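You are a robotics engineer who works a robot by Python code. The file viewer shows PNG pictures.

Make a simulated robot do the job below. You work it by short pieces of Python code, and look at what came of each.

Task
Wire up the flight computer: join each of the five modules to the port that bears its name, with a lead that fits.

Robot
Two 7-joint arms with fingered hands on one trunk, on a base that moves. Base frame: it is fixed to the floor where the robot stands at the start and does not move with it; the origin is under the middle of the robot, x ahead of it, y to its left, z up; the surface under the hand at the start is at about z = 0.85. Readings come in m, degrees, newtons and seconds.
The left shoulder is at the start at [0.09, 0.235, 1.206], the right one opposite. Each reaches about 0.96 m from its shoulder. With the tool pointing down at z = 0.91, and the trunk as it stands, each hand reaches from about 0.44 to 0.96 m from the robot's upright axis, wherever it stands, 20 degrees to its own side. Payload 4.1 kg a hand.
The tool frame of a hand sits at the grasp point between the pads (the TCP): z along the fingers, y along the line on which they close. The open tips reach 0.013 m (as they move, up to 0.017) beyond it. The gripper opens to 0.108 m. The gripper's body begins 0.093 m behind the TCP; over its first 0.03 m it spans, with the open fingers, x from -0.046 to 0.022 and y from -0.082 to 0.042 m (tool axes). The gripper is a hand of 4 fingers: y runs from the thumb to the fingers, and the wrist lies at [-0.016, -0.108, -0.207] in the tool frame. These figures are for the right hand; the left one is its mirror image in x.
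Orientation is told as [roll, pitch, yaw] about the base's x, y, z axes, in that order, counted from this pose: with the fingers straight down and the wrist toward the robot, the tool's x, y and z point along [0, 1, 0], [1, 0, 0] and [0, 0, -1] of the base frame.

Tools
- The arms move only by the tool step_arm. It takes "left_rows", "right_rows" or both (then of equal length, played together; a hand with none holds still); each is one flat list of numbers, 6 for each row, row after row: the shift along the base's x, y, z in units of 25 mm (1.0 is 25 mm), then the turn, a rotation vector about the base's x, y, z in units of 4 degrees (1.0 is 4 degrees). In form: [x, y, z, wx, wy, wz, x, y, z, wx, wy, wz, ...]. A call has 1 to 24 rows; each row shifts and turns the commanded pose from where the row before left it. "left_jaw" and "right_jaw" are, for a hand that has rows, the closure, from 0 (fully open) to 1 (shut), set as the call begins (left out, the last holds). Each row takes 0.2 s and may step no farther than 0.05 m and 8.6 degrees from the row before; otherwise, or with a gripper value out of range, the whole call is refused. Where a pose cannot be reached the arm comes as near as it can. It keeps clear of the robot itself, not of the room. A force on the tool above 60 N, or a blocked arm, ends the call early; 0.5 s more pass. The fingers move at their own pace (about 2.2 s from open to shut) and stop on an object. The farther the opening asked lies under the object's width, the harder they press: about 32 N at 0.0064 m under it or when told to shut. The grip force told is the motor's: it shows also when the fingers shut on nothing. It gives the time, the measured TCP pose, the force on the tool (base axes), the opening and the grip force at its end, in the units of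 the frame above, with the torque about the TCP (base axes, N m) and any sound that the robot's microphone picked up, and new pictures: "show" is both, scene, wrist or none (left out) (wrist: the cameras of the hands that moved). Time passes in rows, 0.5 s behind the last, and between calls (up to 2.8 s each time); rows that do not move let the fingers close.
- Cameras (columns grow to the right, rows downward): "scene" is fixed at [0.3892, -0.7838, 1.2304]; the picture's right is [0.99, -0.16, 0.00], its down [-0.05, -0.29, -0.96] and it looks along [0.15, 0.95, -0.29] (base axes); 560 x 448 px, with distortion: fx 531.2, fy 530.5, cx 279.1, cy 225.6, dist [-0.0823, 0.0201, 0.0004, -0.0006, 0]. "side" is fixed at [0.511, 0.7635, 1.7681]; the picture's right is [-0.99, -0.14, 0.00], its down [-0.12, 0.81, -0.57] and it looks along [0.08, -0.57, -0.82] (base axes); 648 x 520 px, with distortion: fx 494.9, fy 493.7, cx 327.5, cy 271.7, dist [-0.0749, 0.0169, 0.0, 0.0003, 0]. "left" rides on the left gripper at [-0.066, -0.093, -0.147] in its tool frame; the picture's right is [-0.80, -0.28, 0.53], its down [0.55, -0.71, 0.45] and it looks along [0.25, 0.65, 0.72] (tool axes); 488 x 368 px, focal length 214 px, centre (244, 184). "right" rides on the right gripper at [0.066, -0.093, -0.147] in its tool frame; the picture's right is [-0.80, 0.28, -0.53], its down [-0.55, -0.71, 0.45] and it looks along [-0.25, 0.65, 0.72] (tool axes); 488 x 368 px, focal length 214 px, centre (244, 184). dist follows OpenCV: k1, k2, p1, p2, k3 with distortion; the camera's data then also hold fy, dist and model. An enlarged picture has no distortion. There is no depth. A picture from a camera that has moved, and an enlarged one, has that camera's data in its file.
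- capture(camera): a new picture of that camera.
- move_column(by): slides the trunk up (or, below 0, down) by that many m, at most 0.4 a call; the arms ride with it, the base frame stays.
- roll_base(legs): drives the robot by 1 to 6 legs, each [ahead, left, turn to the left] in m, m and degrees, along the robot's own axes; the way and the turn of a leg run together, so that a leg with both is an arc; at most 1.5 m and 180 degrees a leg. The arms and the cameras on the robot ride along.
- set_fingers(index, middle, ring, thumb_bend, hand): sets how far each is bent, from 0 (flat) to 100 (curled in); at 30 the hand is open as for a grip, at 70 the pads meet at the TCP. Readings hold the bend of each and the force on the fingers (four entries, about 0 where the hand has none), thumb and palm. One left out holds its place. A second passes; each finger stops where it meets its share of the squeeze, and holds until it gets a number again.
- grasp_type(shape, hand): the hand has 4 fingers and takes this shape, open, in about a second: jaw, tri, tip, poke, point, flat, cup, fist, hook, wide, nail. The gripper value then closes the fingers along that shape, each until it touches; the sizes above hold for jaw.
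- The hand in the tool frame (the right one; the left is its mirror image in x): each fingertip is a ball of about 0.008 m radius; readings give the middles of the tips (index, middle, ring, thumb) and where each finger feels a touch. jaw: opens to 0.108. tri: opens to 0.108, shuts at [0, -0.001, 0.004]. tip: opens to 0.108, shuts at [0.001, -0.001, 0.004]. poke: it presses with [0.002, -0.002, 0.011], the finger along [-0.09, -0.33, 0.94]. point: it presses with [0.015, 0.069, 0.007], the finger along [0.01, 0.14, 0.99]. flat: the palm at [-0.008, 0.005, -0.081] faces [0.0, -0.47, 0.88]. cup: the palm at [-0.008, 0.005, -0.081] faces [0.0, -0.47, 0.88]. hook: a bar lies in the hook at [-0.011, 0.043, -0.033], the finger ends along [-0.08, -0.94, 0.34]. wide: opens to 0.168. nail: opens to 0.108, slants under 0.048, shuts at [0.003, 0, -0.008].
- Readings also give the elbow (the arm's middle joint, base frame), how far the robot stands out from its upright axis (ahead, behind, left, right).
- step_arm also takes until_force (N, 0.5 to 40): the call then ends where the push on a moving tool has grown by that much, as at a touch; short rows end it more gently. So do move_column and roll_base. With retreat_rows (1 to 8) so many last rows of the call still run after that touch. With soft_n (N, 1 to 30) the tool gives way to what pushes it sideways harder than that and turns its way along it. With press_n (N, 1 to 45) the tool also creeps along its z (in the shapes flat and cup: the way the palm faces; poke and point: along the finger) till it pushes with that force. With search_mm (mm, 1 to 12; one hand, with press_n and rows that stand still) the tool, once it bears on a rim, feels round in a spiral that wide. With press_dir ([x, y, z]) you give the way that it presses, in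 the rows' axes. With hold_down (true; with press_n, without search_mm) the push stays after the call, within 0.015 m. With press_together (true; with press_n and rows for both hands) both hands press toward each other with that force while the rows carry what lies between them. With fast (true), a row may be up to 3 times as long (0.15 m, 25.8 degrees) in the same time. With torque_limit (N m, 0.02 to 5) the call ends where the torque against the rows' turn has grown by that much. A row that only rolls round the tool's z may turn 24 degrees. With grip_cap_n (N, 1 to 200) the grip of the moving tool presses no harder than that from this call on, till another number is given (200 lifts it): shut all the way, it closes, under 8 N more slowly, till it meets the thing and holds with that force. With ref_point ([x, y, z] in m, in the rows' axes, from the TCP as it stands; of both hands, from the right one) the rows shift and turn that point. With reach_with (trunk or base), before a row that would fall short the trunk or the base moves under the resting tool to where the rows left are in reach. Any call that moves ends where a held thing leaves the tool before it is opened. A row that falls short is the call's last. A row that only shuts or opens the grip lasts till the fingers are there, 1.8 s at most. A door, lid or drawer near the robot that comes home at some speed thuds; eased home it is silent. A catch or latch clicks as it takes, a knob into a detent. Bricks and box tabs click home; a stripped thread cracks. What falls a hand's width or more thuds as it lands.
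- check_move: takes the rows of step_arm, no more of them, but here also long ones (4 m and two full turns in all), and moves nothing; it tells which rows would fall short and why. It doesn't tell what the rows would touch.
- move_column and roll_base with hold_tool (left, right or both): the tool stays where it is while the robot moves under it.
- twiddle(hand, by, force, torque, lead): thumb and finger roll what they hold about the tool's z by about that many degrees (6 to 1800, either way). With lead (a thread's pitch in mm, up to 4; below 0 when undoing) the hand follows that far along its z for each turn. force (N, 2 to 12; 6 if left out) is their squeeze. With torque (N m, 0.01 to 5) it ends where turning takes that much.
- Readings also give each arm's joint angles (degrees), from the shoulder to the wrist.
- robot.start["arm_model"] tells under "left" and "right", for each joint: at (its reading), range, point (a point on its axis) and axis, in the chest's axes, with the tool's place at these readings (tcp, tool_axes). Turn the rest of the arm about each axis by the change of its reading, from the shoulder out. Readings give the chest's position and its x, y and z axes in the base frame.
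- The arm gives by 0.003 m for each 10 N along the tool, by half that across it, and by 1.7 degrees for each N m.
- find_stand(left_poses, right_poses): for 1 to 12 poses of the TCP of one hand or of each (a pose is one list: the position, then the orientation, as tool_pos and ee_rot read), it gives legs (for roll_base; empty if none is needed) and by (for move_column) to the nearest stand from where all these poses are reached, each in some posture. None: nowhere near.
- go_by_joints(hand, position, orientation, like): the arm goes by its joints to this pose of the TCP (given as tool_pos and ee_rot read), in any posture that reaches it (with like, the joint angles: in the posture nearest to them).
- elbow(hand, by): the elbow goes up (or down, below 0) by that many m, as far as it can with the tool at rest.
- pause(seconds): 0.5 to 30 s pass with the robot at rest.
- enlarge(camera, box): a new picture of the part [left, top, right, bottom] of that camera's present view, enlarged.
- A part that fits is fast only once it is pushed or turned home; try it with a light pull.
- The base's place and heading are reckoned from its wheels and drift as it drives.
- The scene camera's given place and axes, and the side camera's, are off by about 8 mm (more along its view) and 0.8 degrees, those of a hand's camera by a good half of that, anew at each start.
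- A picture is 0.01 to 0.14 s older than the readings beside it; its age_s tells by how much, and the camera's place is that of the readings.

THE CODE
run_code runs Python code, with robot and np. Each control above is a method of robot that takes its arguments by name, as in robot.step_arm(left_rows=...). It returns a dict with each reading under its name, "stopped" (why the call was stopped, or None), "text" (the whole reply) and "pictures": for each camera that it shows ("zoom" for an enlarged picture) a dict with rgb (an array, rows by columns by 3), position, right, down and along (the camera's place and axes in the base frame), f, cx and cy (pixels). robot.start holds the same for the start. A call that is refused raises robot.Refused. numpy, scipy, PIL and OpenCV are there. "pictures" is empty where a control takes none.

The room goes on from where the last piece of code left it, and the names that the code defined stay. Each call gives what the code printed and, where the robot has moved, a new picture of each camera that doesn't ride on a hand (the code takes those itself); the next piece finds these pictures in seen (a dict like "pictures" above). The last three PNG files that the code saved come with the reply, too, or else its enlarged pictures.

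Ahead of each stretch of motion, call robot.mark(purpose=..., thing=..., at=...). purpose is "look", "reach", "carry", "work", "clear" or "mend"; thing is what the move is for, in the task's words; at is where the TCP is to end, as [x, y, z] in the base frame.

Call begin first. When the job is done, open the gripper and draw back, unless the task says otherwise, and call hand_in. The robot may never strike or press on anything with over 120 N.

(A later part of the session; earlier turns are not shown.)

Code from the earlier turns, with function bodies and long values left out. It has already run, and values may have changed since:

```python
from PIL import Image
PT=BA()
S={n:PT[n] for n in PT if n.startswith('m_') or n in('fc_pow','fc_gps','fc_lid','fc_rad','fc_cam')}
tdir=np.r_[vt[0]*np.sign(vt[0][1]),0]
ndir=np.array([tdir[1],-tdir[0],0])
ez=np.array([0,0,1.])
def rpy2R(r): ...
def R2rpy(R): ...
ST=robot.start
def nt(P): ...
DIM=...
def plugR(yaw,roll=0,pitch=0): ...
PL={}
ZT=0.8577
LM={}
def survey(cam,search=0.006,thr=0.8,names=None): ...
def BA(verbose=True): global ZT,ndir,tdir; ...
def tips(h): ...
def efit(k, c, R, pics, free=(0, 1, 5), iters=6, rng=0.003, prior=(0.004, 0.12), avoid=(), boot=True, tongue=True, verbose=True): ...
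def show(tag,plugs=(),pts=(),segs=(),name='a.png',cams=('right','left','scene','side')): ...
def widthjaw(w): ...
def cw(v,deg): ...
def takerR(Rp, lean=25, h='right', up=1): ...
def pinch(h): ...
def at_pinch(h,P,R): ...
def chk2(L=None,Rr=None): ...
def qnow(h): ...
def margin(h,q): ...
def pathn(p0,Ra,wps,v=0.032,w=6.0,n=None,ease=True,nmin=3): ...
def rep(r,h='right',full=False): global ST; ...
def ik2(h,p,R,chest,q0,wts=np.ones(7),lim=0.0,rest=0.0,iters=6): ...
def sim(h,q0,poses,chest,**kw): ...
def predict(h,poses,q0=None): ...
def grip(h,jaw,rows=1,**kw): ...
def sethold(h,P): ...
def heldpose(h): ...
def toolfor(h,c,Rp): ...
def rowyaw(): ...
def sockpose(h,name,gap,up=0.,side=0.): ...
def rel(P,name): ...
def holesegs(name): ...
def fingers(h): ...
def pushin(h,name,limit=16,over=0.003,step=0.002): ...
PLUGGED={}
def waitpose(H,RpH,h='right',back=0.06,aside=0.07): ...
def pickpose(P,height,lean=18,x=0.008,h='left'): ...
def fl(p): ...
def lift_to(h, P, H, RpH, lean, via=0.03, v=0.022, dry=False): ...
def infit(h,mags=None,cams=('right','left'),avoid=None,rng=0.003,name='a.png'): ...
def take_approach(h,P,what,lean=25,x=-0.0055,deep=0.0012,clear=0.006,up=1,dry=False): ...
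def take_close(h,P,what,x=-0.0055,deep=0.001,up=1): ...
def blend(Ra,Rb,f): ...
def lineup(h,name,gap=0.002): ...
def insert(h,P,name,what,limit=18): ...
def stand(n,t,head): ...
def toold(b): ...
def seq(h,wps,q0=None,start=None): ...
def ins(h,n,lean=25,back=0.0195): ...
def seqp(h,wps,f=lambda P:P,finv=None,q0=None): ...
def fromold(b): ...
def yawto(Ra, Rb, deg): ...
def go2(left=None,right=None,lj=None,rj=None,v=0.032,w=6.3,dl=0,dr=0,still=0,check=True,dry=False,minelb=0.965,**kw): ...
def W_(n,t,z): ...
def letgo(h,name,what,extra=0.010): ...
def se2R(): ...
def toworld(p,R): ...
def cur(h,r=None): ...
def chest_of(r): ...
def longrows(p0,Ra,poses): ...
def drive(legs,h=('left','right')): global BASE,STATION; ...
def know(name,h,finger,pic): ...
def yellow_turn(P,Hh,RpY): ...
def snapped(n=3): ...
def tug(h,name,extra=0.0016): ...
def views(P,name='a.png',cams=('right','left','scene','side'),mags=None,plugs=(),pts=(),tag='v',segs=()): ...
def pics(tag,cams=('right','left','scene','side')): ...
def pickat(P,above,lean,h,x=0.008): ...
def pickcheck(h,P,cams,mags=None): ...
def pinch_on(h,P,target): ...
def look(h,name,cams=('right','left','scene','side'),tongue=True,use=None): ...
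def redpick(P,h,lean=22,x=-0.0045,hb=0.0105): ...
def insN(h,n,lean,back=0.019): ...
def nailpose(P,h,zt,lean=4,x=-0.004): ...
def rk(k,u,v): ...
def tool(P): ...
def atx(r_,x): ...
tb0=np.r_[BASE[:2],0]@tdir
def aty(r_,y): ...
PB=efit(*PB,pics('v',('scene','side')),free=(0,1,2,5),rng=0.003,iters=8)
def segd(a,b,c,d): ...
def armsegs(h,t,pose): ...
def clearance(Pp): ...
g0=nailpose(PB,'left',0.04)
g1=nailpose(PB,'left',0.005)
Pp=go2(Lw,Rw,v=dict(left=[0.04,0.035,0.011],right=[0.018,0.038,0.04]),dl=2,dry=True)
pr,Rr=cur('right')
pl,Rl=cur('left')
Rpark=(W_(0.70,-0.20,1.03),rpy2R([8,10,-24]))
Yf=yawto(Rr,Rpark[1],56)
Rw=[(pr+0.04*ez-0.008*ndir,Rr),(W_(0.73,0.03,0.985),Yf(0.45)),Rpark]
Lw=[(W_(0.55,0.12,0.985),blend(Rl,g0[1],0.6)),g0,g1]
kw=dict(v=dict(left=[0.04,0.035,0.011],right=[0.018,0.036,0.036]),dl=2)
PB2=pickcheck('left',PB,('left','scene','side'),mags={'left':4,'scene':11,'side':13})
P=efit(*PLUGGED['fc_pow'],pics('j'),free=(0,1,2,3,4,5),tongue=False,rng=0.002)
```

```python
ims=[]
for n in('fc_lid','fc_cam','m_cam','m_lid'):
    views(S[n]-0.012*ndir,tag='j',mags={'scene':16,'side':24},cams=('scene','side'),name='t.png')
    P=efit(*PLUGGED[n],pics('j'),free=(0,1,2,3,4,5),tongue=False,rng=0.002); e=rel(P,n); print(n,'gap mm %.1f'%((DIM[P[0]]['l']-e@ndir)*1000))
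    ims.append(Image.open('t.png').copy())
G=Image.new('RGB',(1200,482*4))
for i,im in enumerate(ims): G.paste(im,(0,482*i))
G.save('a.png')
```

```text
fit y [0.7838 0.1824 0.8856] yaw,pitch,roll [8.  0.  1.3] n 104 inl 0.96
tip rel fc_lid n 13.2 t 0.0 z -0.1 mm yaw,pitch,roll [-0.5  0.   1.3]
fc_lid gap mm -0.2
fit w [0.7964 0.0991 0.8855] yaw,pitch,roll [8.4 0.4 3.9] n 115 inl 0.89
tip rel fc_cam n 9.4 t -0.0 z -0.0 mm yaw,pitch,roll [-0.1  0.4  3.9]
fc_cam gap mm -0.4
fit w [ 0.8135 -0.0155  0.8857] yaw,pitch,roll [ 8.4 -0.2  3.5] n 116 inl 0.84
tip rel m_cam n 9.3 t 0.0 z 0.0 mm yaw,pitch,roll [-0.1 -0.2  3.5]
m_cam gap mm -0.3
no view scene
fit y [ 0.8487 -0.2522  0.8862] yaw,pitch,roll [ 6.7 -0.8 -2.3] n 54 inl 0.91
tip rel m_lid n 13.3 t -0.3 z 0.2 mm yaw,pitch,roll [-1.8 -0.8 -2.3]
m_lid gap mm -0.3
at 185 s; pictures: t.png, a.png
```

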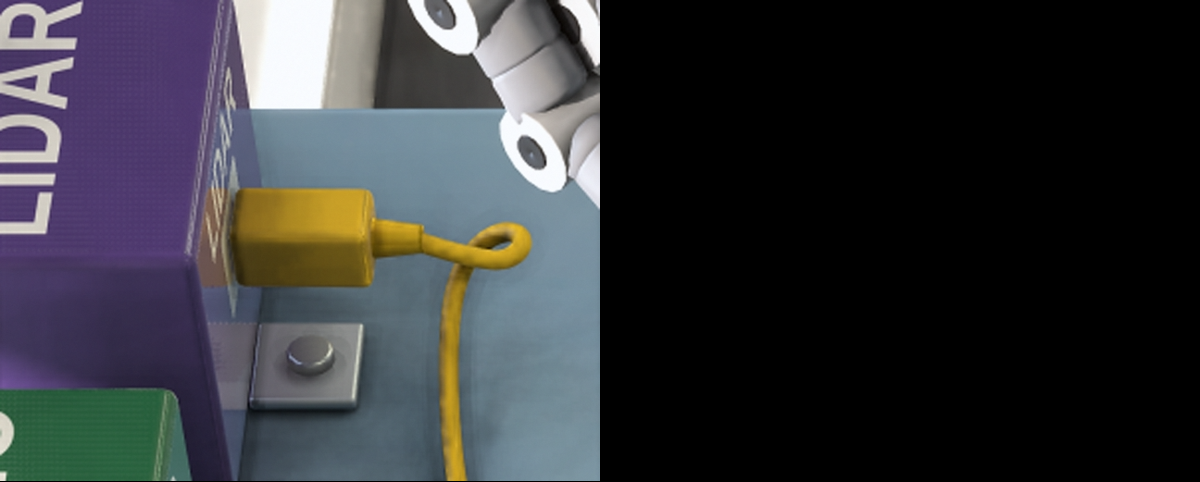

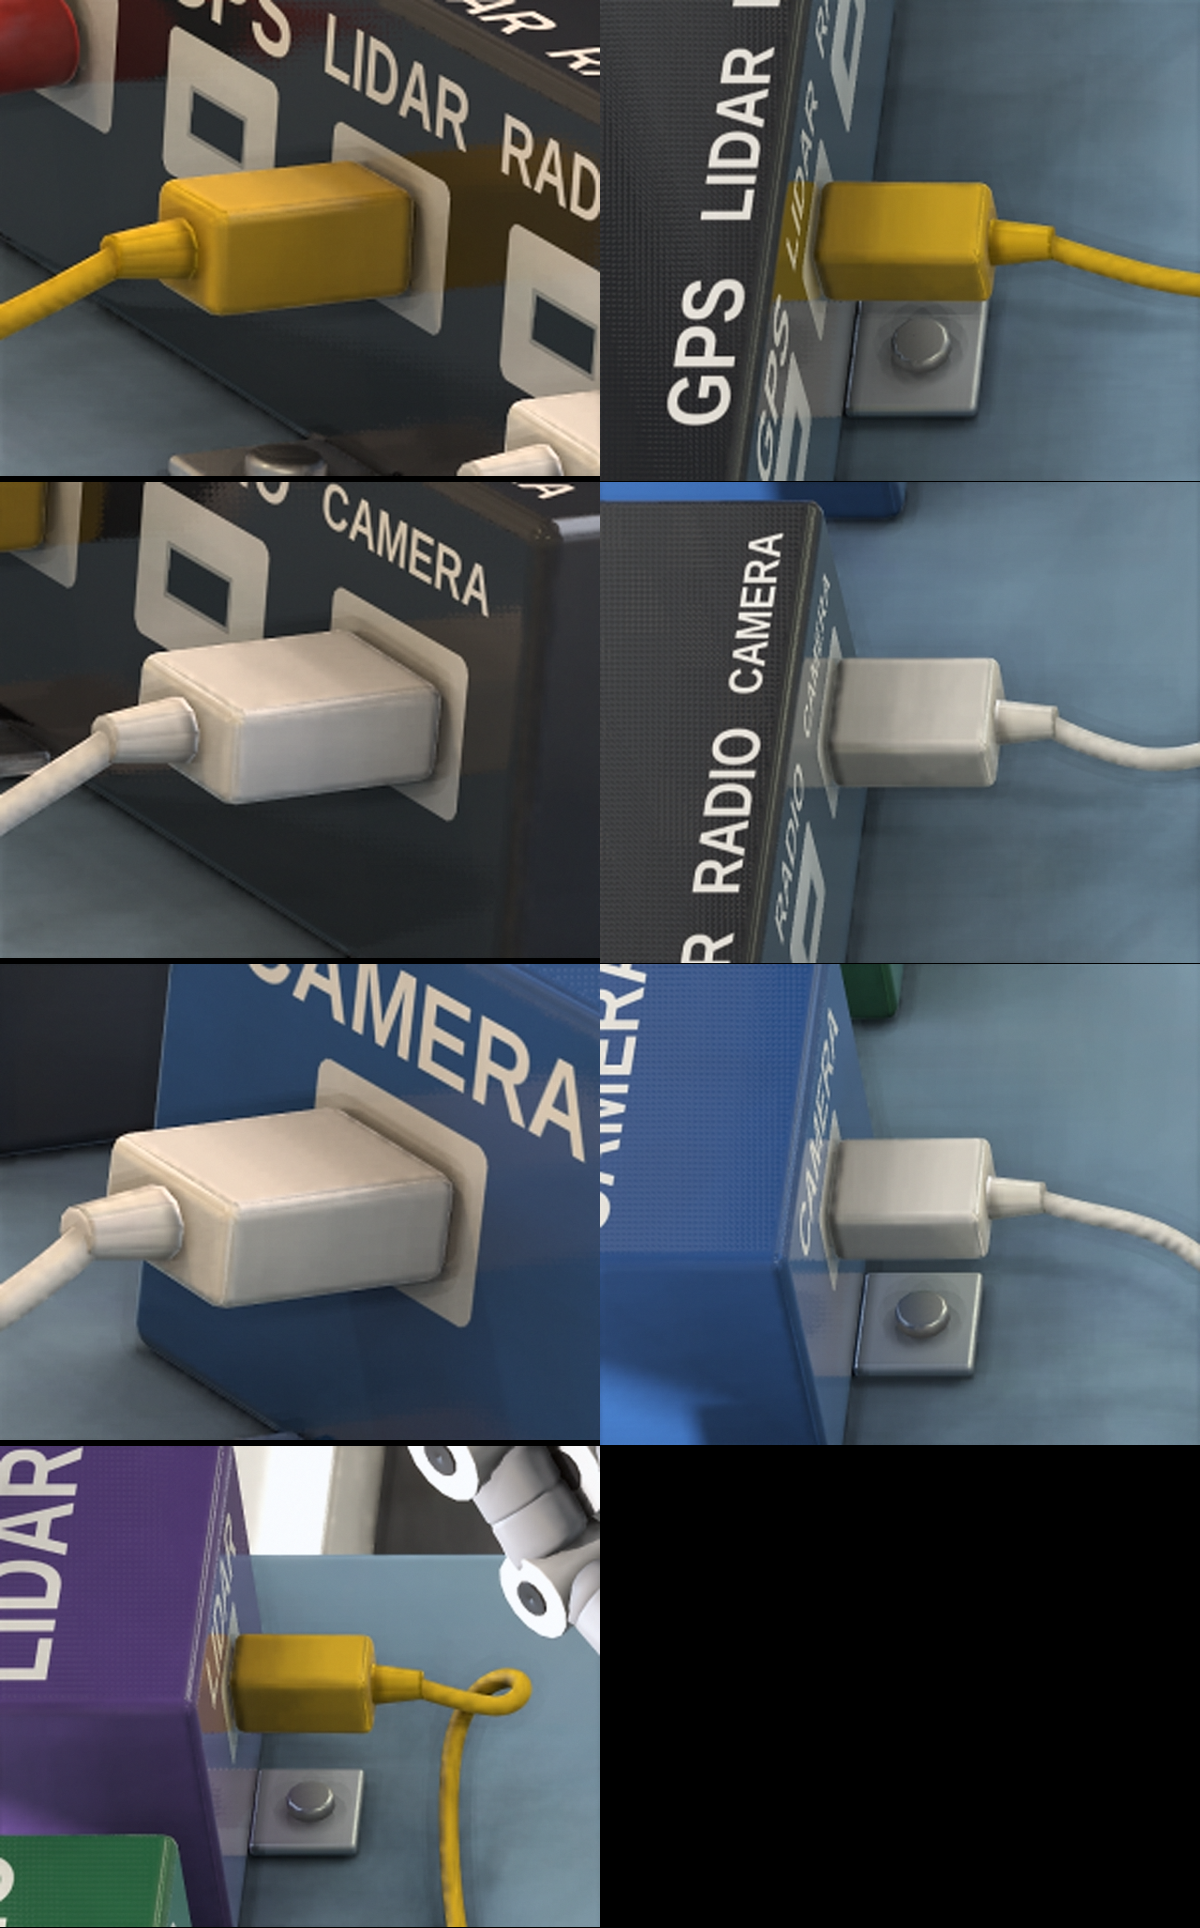

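```python
d=se2R().T@PB2[2][:,0]*(-0.0007)+np.array([0,0,-0.004])
r=rep(robot.step_arm(left_rows=(list(d/2/0.025)+[0,0,0])*2+[0.]*12,press_n=3),'left')
print(np.round((tips('left')[[0,3]]-PB2[1])@PB2[2]*1000,1))
r=rep(robot.step_arm(left_rows=[0.]*6*7,left_jaw=1.0,grip_cap_n=5,press_n=3),'left'); print(r['left_fingertips'])
PB3=pickcheck('left',PB2,('left','scene'),mags={'left':4,'scene':12})
```

```text
t 185.6 left pos [ 0.5242 -0.0151  0.8501] rot [-3.8, -0.6, -18.3] F [1.2, 0.1, 4.3] T [-0.03, -0.02, 0.01] w 0.0234 grip 0.1 ff 3.8 0.6 elb z 1.1903
    left_mean force : [0.98, -0.91, 3.34]
    left_touch : [[-0.0067, 0.0173, 0.0015], None, None, [-0.0052, -0.0163, 0.0007]]
    right_mean force : [-0.1, -0.1, 0.09]
[[ -4.2  19.1   1.8]
 [ -5.8 -20.5   4.3]]
t 187.4 left pos [ 0.5235 -0.0155  0.8499] rot [-3.7, -0.3, -18.4] F [0.0, 0.0, 3.1] T [-0.03, 0.0, 0.01] w 0.0096 grip 4.8 ff 5.4 5.5 elb z 1.1875
    left_mean force : [0.79, -0.39, 2.7]
    left_touch : [[-0.0032, 0.0076, -0.0061], None, None, [-0.0014, -0.0051, -0.0069]]
    right_mean force : [-0.05, -0.05, -0.17]
[[-0.0036, 0.0133, -0.008], [0.0089, -0.0046, -0.0602], [0.0271, -0.0073, -0.0679], [-0.0014, -0.0114, -0.0088]]
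fit r [ 0.521  -0.0269  0.8569] yaw,pitch,roll [-108.7   -0.     0. ] n 52 inl 0.96
left balls in plug frame [[-2.7, 12.2, 1.0], [-5.0, -12.5, 1.6]] middle [-3.9 -0.1  1.3]
at 187 s; pictures: scene, side, a.png
```

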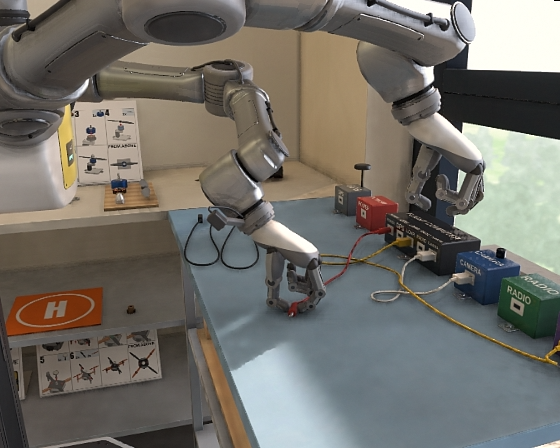

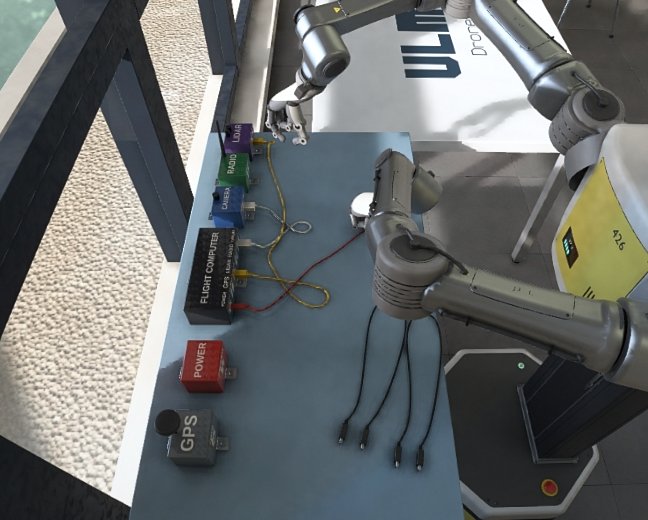

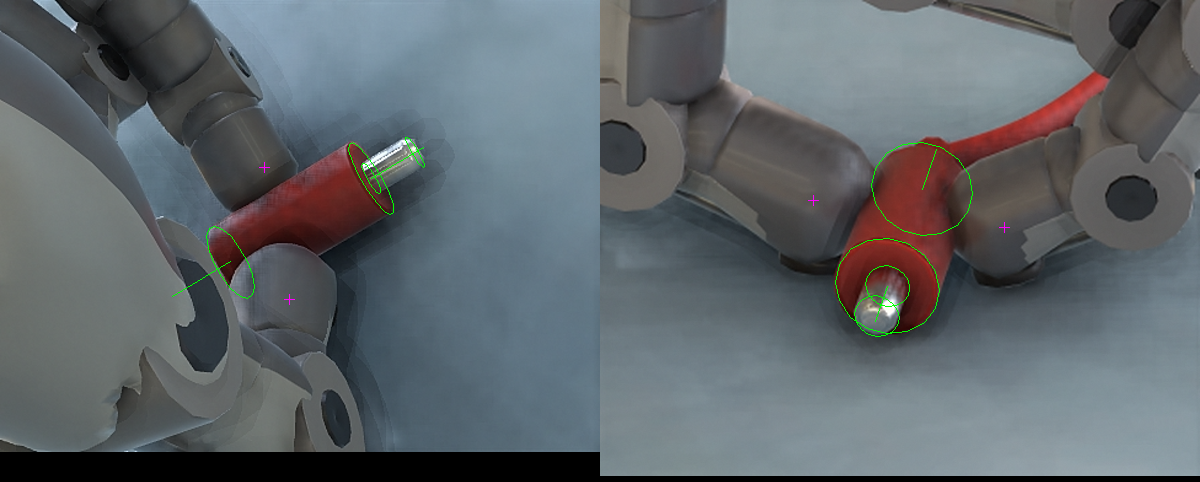

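```python
sethold('left',PB3); p,R=cur('left')
tg=sockpose('left','m_pow',0.012); far=sockpose('left','m_pow',0.05,up=0.025)
Yf=yawto(R,tg[1],117)
Lw=[(p+0.012*ez+0.003*ndir+0.003*tdir,R),(p+0.05*ez+0.025*ndir+0.03*tdir,Yf(0.08)),(W_(0.64,0.14,0.945),Yf(0.62)),far,tg]
kw=dict(v=[0.006,0.02,0.032,0.028,0.013],dl=1)
assert clearance(go2(left=Lw,dry=True,**kw))>0.06
robot.mark(purpose='carry',thing='red lead, second plug, to the POWER module',at=fl(tg[0]))
r=go2(left=Lw,lj=1.0,grip_cap_n=14,**kw); print(r['left_fingertips'])
survey('left'); BA(1)
PI=look('left','m_pow')
```

```text
held left [-6.3  1.1 -6.9] [-89.8  -3.8  -0.2]
   predict left 24 [  86.   16.  -87.   40. -112.  100.  -48.] elb 1.182 err 0.0 margin 11
   arm gap mm [164, 163, 161, 156, 150, 150, 155, 164, 165, 159, 158, 152, 151, 157, 172, 183, 198, 214, 229, 237, 242, 247, 251, 252]
   predict left 24 [  86.   16.  -87.   40. -112.  100.  -48.] elb 1.182 err 0.0 margin 11
t 192.7 left pos [0.7232 0.4011 0.8767] rot [-3.8, -0.6, 98.8] F [-0.9, 0.4, -0.7] T [0.02, 0.02, 0.01] w 0.008 grip 14.1 ff 11.4 11.8 elb z 1.185
    left_touch : [[-0.0033, 0.0066, -0.0074], None, None, [-0.0023, -0.0049, -0.0085]]
   err left [ 0.7 -0.8  0. ] deg [ 0.32 -0.14 -0.02] q [87.5, 16.4, -89.3, 42.4, -109.7, 99.7, -46.6]
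[[-0.0039, 0.0117, -0.008], [0.0092, -0.002, -0.063], [0.0269, -0.0047, -0.0715], [-0.0014, -0.0114, -0.0088]]
left survey t_gps:0.97 t_pow:0.98
BA ZS [0.8533 0.8856 0.9156] sdz 0.0003 rms 0.37 row 8.48 fc_lid [0.7974 0.1841 0.8856]
no view right
fit r [0.7322 0.3951 0.8853] yaw,pitch,roll [ 6.2 -1.   0.3] n 49 inl 0.86
tip rel m_pow n -9.9 t -2.4 z -0.7 mm yaw,pitch,roll [-2.3 -1.   0.3]
at 193 s; pictures: scene, side, b.png, a.png
```

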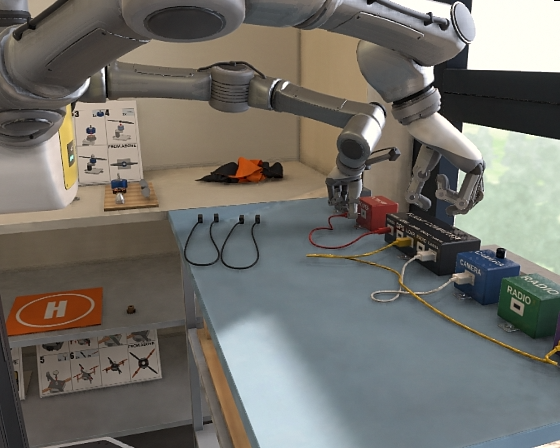

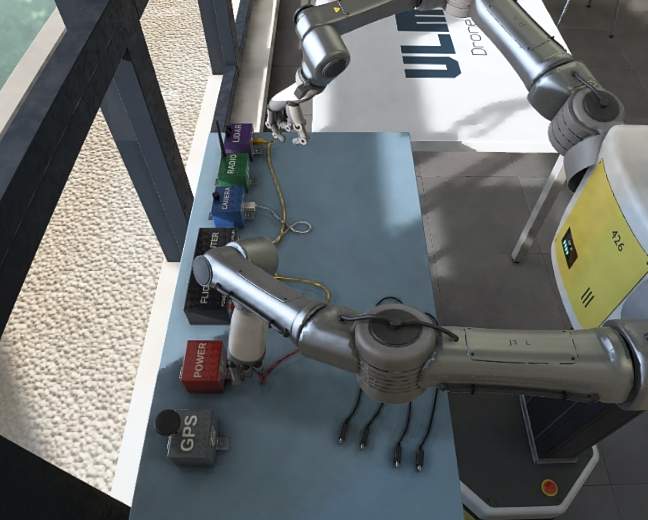

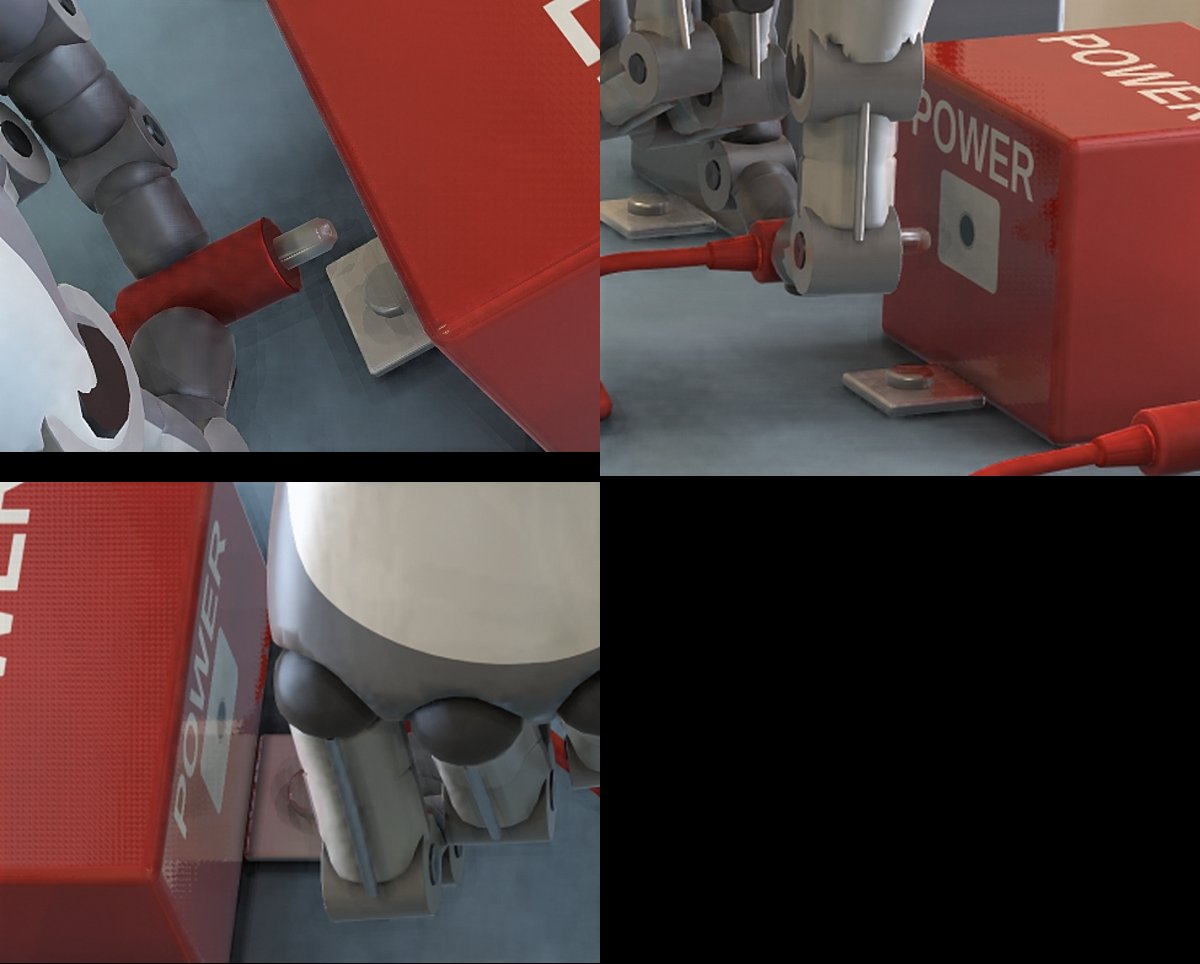

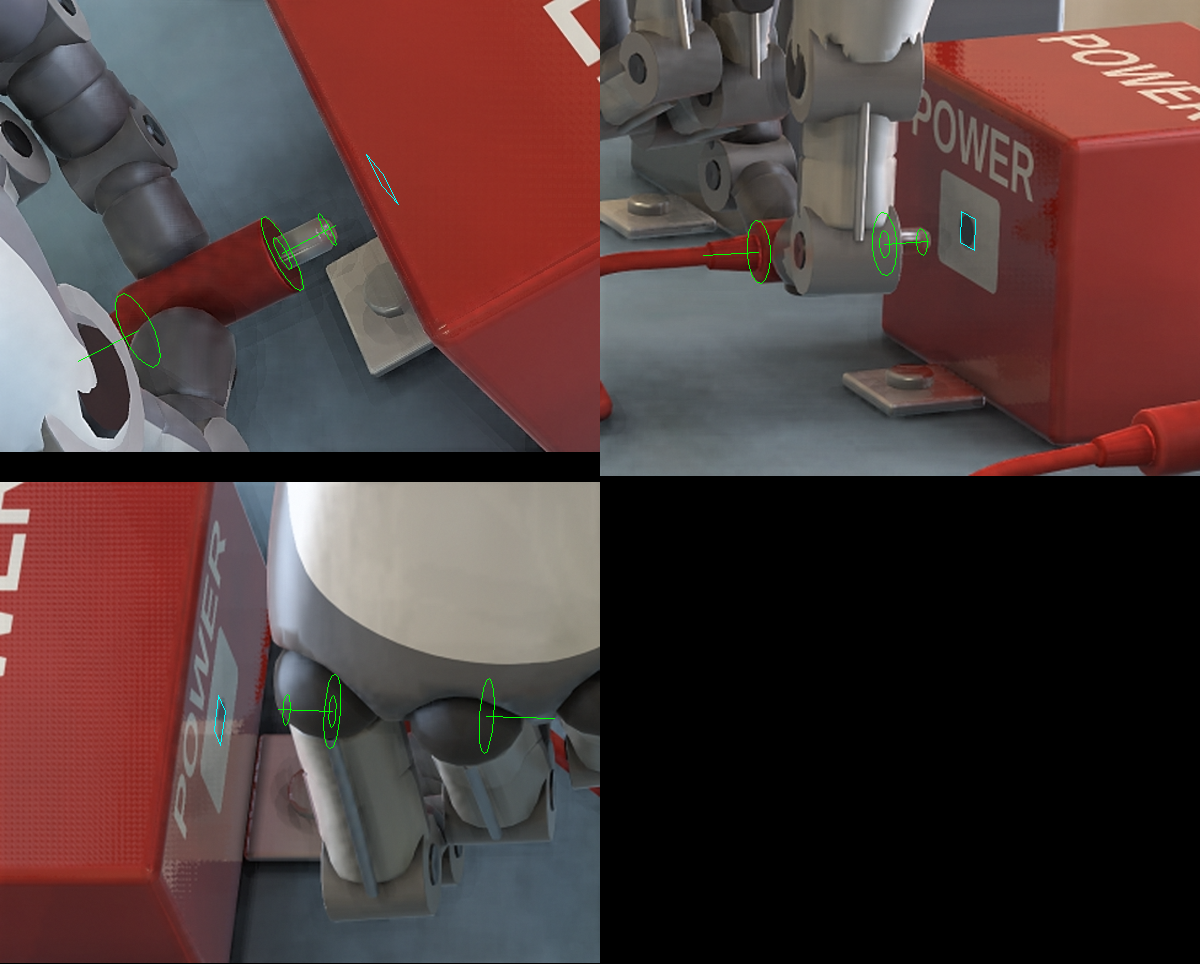

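```python
PI=efit(*heldpose('left'),pics('j',('left','scene')),free=range(6),avoid=fingers('left'),iters=7,rng=0.002,prior=(0.002,0.05)); rel(PI,'m_pow')
views(S['m_pow']-0.012*ndir,tag='j',mags={'left':4.5,'scene':14},cams=('left','scene'),plugs=[PI],pts=[PT[n] for n in('pow_s','pow_tl','pow_tr')],segs=holesegs('m_pow')+[(S['m_pow']+0.03*ez-0.03*tdir,S['m_pow']+0.03*ez+0.03*tdir)])
```

```text
fit r [0.7322 0.3951 0.8853] yaw,pitch,roll [ 6.1 -0.9  0.3] n 48 inl 0.83
tip rel m_pow n -9.9 t -2.5 z -0.6 mm yaw,pitch,roll [-2.4 -0.9  0.3]
at 193 s; pictures: a.png
```

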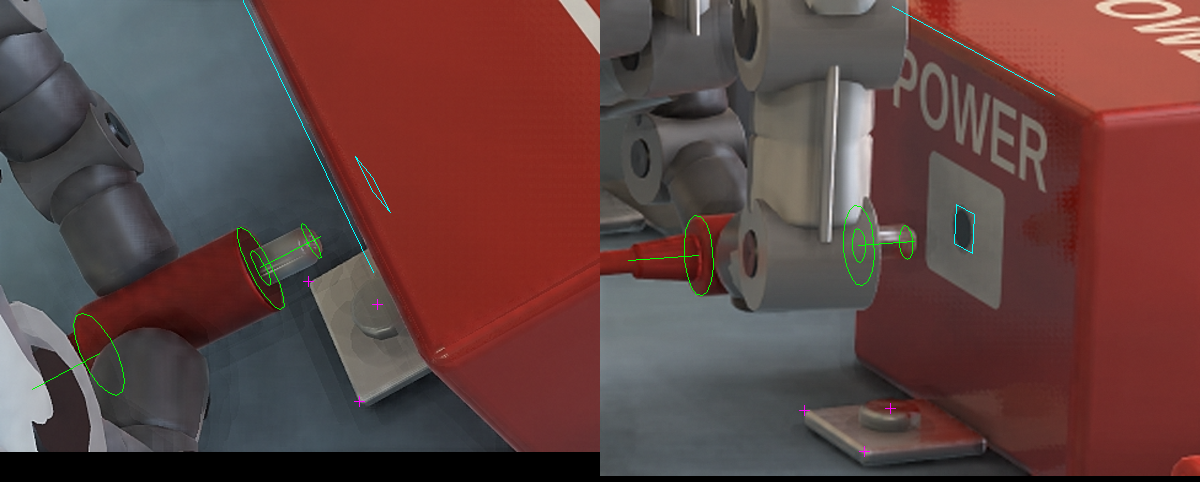

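```python
sethold('left',PI)
robot.mark(purpose='work',thing="red lead, second plug, in the POWER module: push it home",at=fl(sockpose('left','m_pow',-0.0097)[0]))
lineup('left','m_pow',gap=0.0025)
r=pushin('left','m_pow',limit=16,over=0.0045)
PI=look('left','m_pow',cams=('left','scene','side'),use=('left','scene'),tongue=False)
```

```text
held left [-7.4  0.7 -6.2] [-92.2  -4.9  -0.3]
tip rel m_pow n -9.9 t -2.5 z -0.6 mm yaw,pitch,roll [-2.4 -0.9  0.3]
t 194.0 left pos [0.73   0.4037 0.8779] rot [-4.6, 0.1, 101.6] F [0.1, 0.0, -0.7] T [-0.05, 0.0, 0.0] w 0.0078 grip 14.2 ff 11.2 11.5 elb z 1.1837
    left_touch : [[-0.0022, 0.0065, -0.0066], None, None, [-0.0014, -0.0047, -0.0073]]
tip rel m_pow n -2.2 t 2.6 z 0.1 mm yaw,pitch,roll [ 0.4 -0.2 -0.2]
tip rel m_pow n -2.2 t 2.6 z 0.1 mm yaw,pitch,roll [ 0.4 -0.2 -0.2]
t 196.1 left pos [0.7433 0.4037 0.8767] rot [-5.0, 0.2, 101.2] F [-9.5, -0.5, 1.3] T [-0.01, -0.06, 0.03] w 0.0079 grip 13.8 ff 12.3 10.7 elb z 1.1782
    left_touch : [[-0.0034, 0.0074, -0.0076], None, None, [-0.0017, -0.0055, -0.0078]]
    heard : snap
   force n,t,z [-9.5  0.9  1.3]
tip rel m_pow n 12.1 t -1.0 z -0.3 mm yaw,pitch,roll [-0.1  0.1 -0.3]
fit r [0.754  0.3988 0.8846] yaw,pitch,roll [ 8.1  0.7 -0.3] n 16 inl 0.81
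tip rel m_pow n 12.2 t -1.2 z -0.7 mm yaw,pitch,roll [-0.4  0.7 -0.3]
at 196 s; pictures: scene, side, b.png, a.png
```

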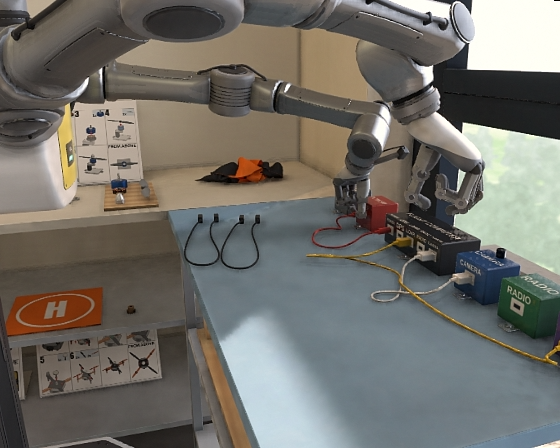

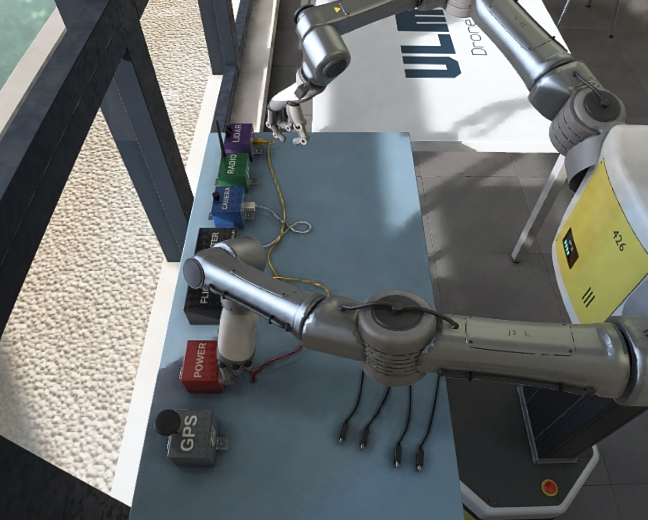

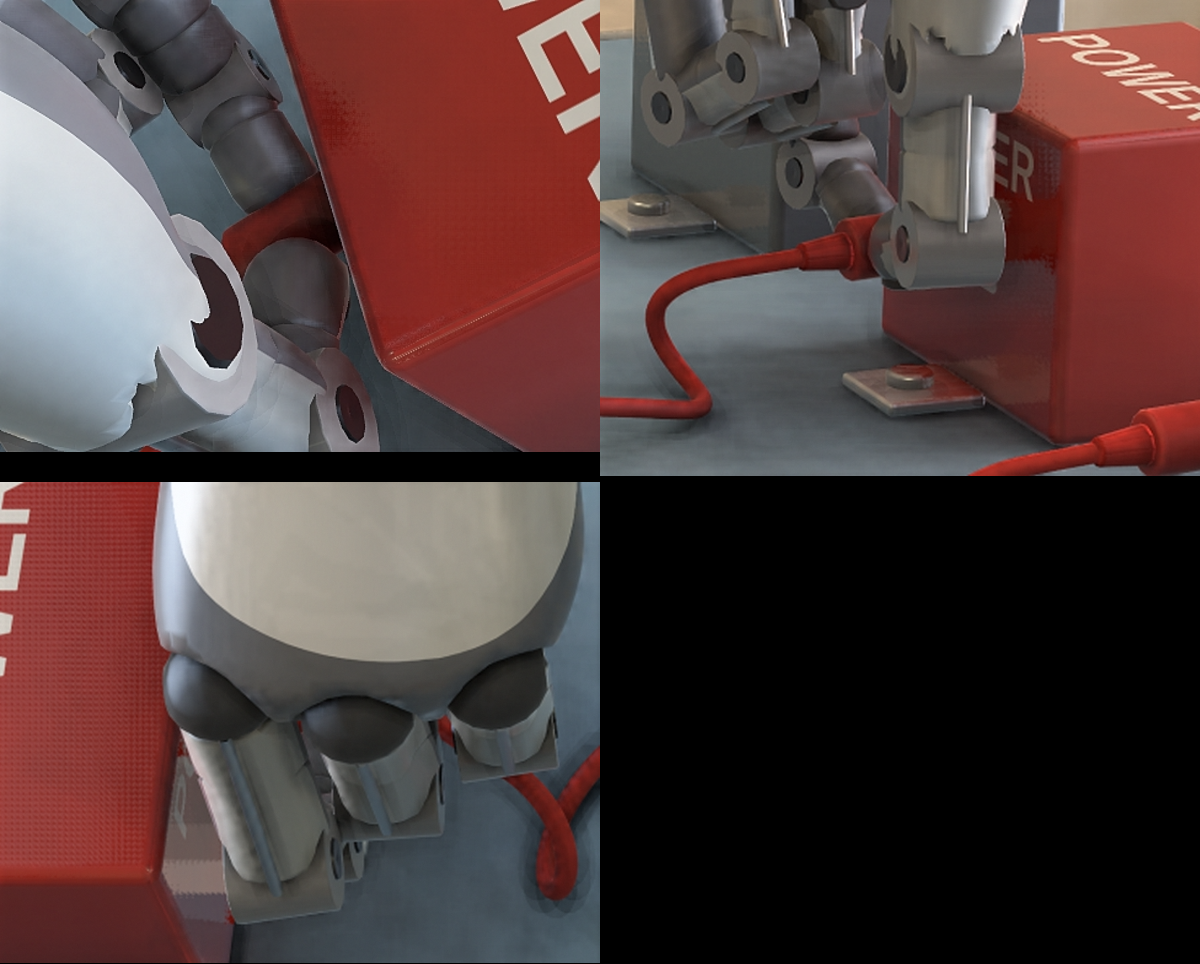

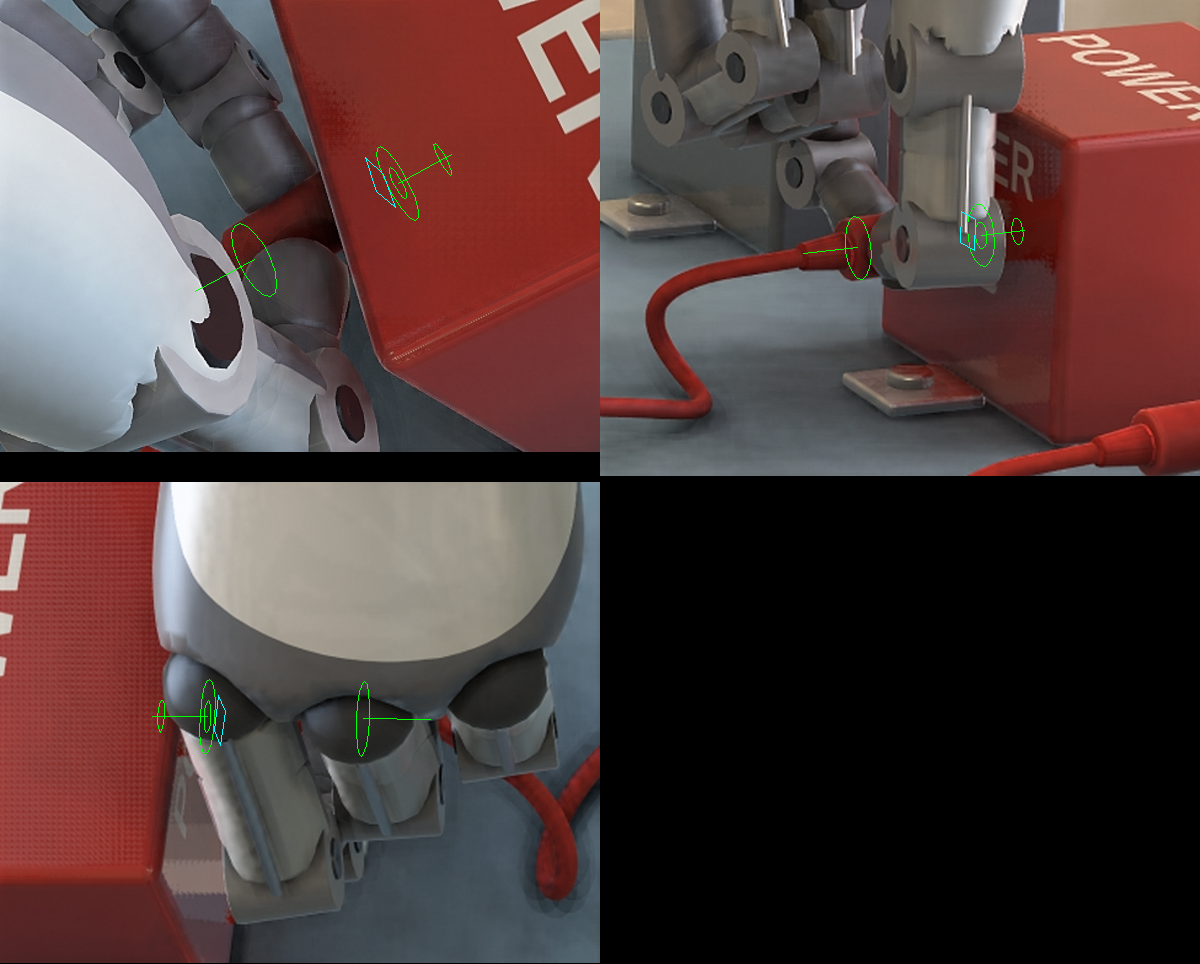

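```python
F=tug('left','m_pow',extra=0.0012)
if F>1.5:
    letgo('left','m_pow','red lead, second plug'); LM.pop('m_pow',None)
    PLUGGED['m_pow']=('r',S['m_pow']-0.01375*ndir,plugR(rowyaw()))
    views(S['m_pow']-0.02*ndir,tag='j',mags={'scene':22,'left':6},cams=('scene','left'),plugs=[PLUGGED['m_pow']],name='a.png')
    views(S['fc_pow']-0.02*ndir,tag='w',mags={'scene':20,'left':8},cams=('scene','left'),plugs=[PLUGGED['fc_pow']],name='b.png')
```

```text
t 197.4 left pos [0.7431 0.4036 0.8775] rot [-4.9, 0.1, 101.1] F [3.0, 1.7, 0.6] T [-0.01, 0.0, 0.03] w 0.008 grip 13.9 ff 12.6 12.2 elb z 1.1786
    left_mean force : [2.29, 1.27, 0.55]
    left_touch : [[-0.0034, 0.0065, -0.0061], None, None, [-0.0019, -0.0048, -0.0089]]
    right_mean force : [0.03, 0.11, 0.09]
   pulled back 4.8 mm; mean force n,t,z [2.5 0.9 0.6]
tip rel m_pow n 9.5 t -0.7 z 0.2 mm yaw,pitch,roll [-0.2  0.1 -0.3]
t 199.4 left pos [0.7432 0.4032 0.8774] rot [-4.9, 0.1, 101.1] F [0.1, 0.1, -0.4] T [0.0, 0.0, -0.01] w 0.0229 grip 0.1 ff 0.0 0.1 elb z 1.1786
    left_mean force : [0.87, 0.59, 0.17]
    right_mean force : [-0.08, -0.01, 0.04]
no view left
at 199 s; pictures: scene, side, a.png, b.png
```

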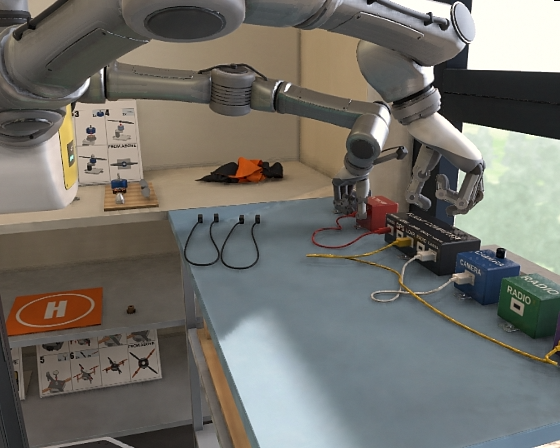

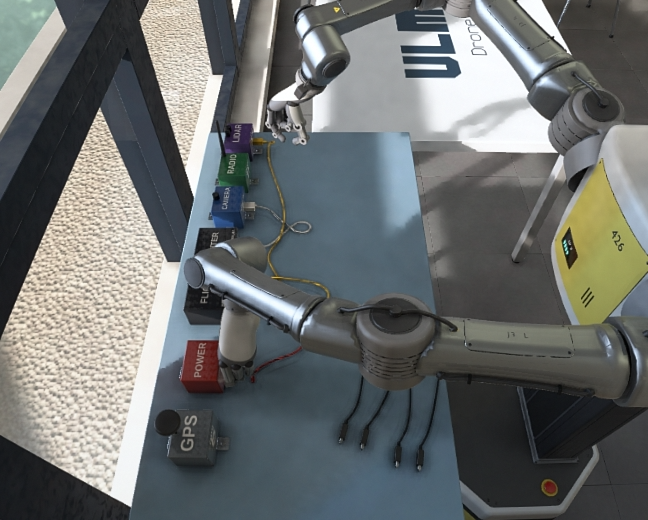

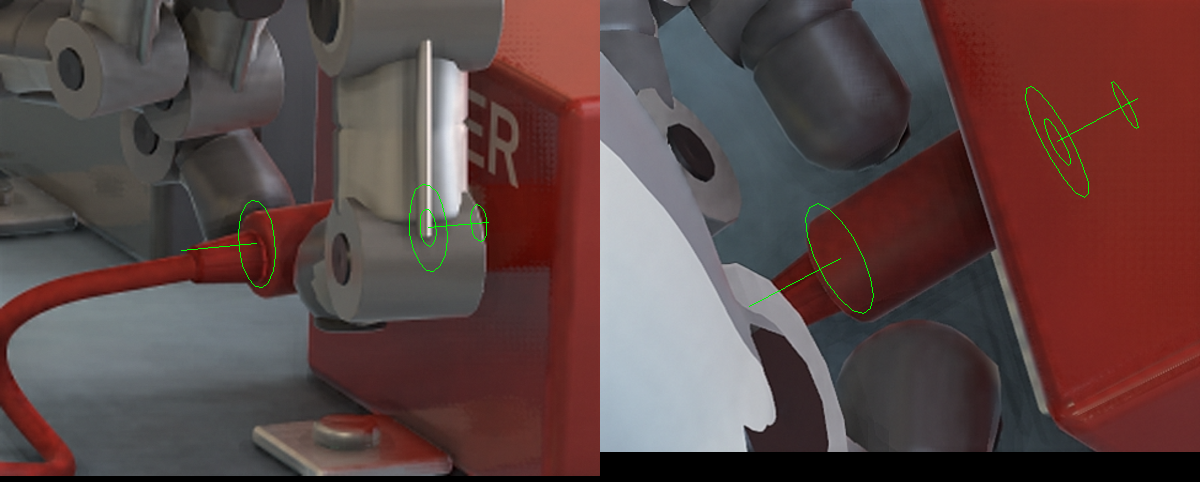

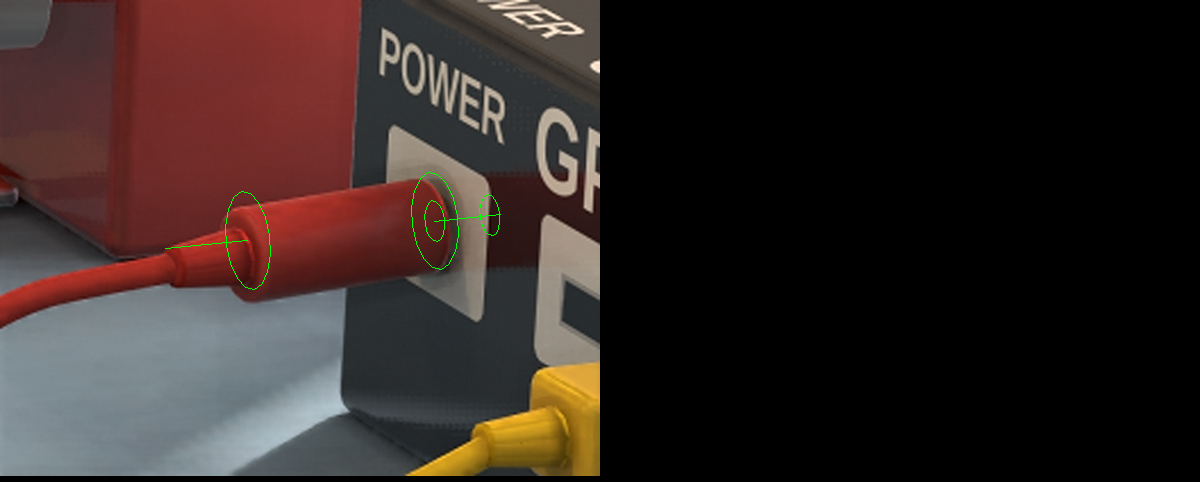

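```python
ims=[]
for n,yw in(('k1',84),('k2',85),('k3',92),('k4',92)):
    c=PT[n].copy(); c[2]=ZT+0.008; c[1]-=0.002
    views(c,tag='v',mags={'scene':18,'side':11},cams=('scene','side'),name='t.png')
    P=efit('k',c,plugR(yw,90),pics('v'),free=(0,1,2,5),rng=0.003,iters=8); PL[n]=P; show('v',[P],name='t.png'); ims.append(Image.open('t.png').copy())
G=Image.new('RGB',(1200,482*2))
for i,im in enumerate(ims[:2]): G.paste(im,(0,482*i))
G.save('a.png'); import os; os.remove('t.png')
gp=pickat(PL['k1'],0.0045,13,'left'); print(gp[0],R2rpy(gp[1]))
H=W_(0.66,tb0+0.12,0.965); RpH=plugR(75,62); wp=waitpose(H,RpH); print(nt(wp[0]),R2rpy(wp[1]))
pl,Rl=cur('left'); Yf=yawto(Rl,gp[1],-106)
Lw=[(pl+0.04*ez-0.012*ndir,Yf(0.02)),(W_(0.67,0.36,0.945),Yf(0.55)),(gp[0]+0.035*ez,gp[1]),gp]
kw=dict(v=dict(left=[0.02,0.03,0.03,0.012],right=0.032),dr=7)
clearance(go2(Lw,[wp],dry=True,**kw))
```

```text
fit k [0.5168 0.4851 0.8592] yaw,pitch,roll [82.8 -0.  90. ] n 113 inl 0.95
fit k [0.477  0.4898 0.8591] yaw,pitch,roll [83.  0. 90.] n 113 inl 0.89
fit k [0.414  0.5125 0.8591] yaw,pitch,roll [88.8 -0.  90. ] n 113 inl 0.66
fit k [0.374  0.5129 0.8591] yaw,pitch,roll [92. -0. 90.] n 104 inl 0.78
[0.5186 0.4933 0.8675] [-13.      -0.      -7.1688]
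[0.667 0.204 0.992] [ 25.  62. -15.]
   predict left 24 [  83.   74. -104.  115. -126.   26. -109.] elb 1.187 err 0.0 margin 15
   predict right 24 [  83.   42.  -85.   69.  -55.   70. -103.] elb 1.208 err 0.0 margin 45
   arm gap mm [251, 244, 241, 244, 252, 266, 284, 296, 303, 297, 293, 292, 294, 294, 291, 288, 277, 257, 235, 209, 191, 186, 190, 191]
at 199 s; pictures: scene, side, a.png
```

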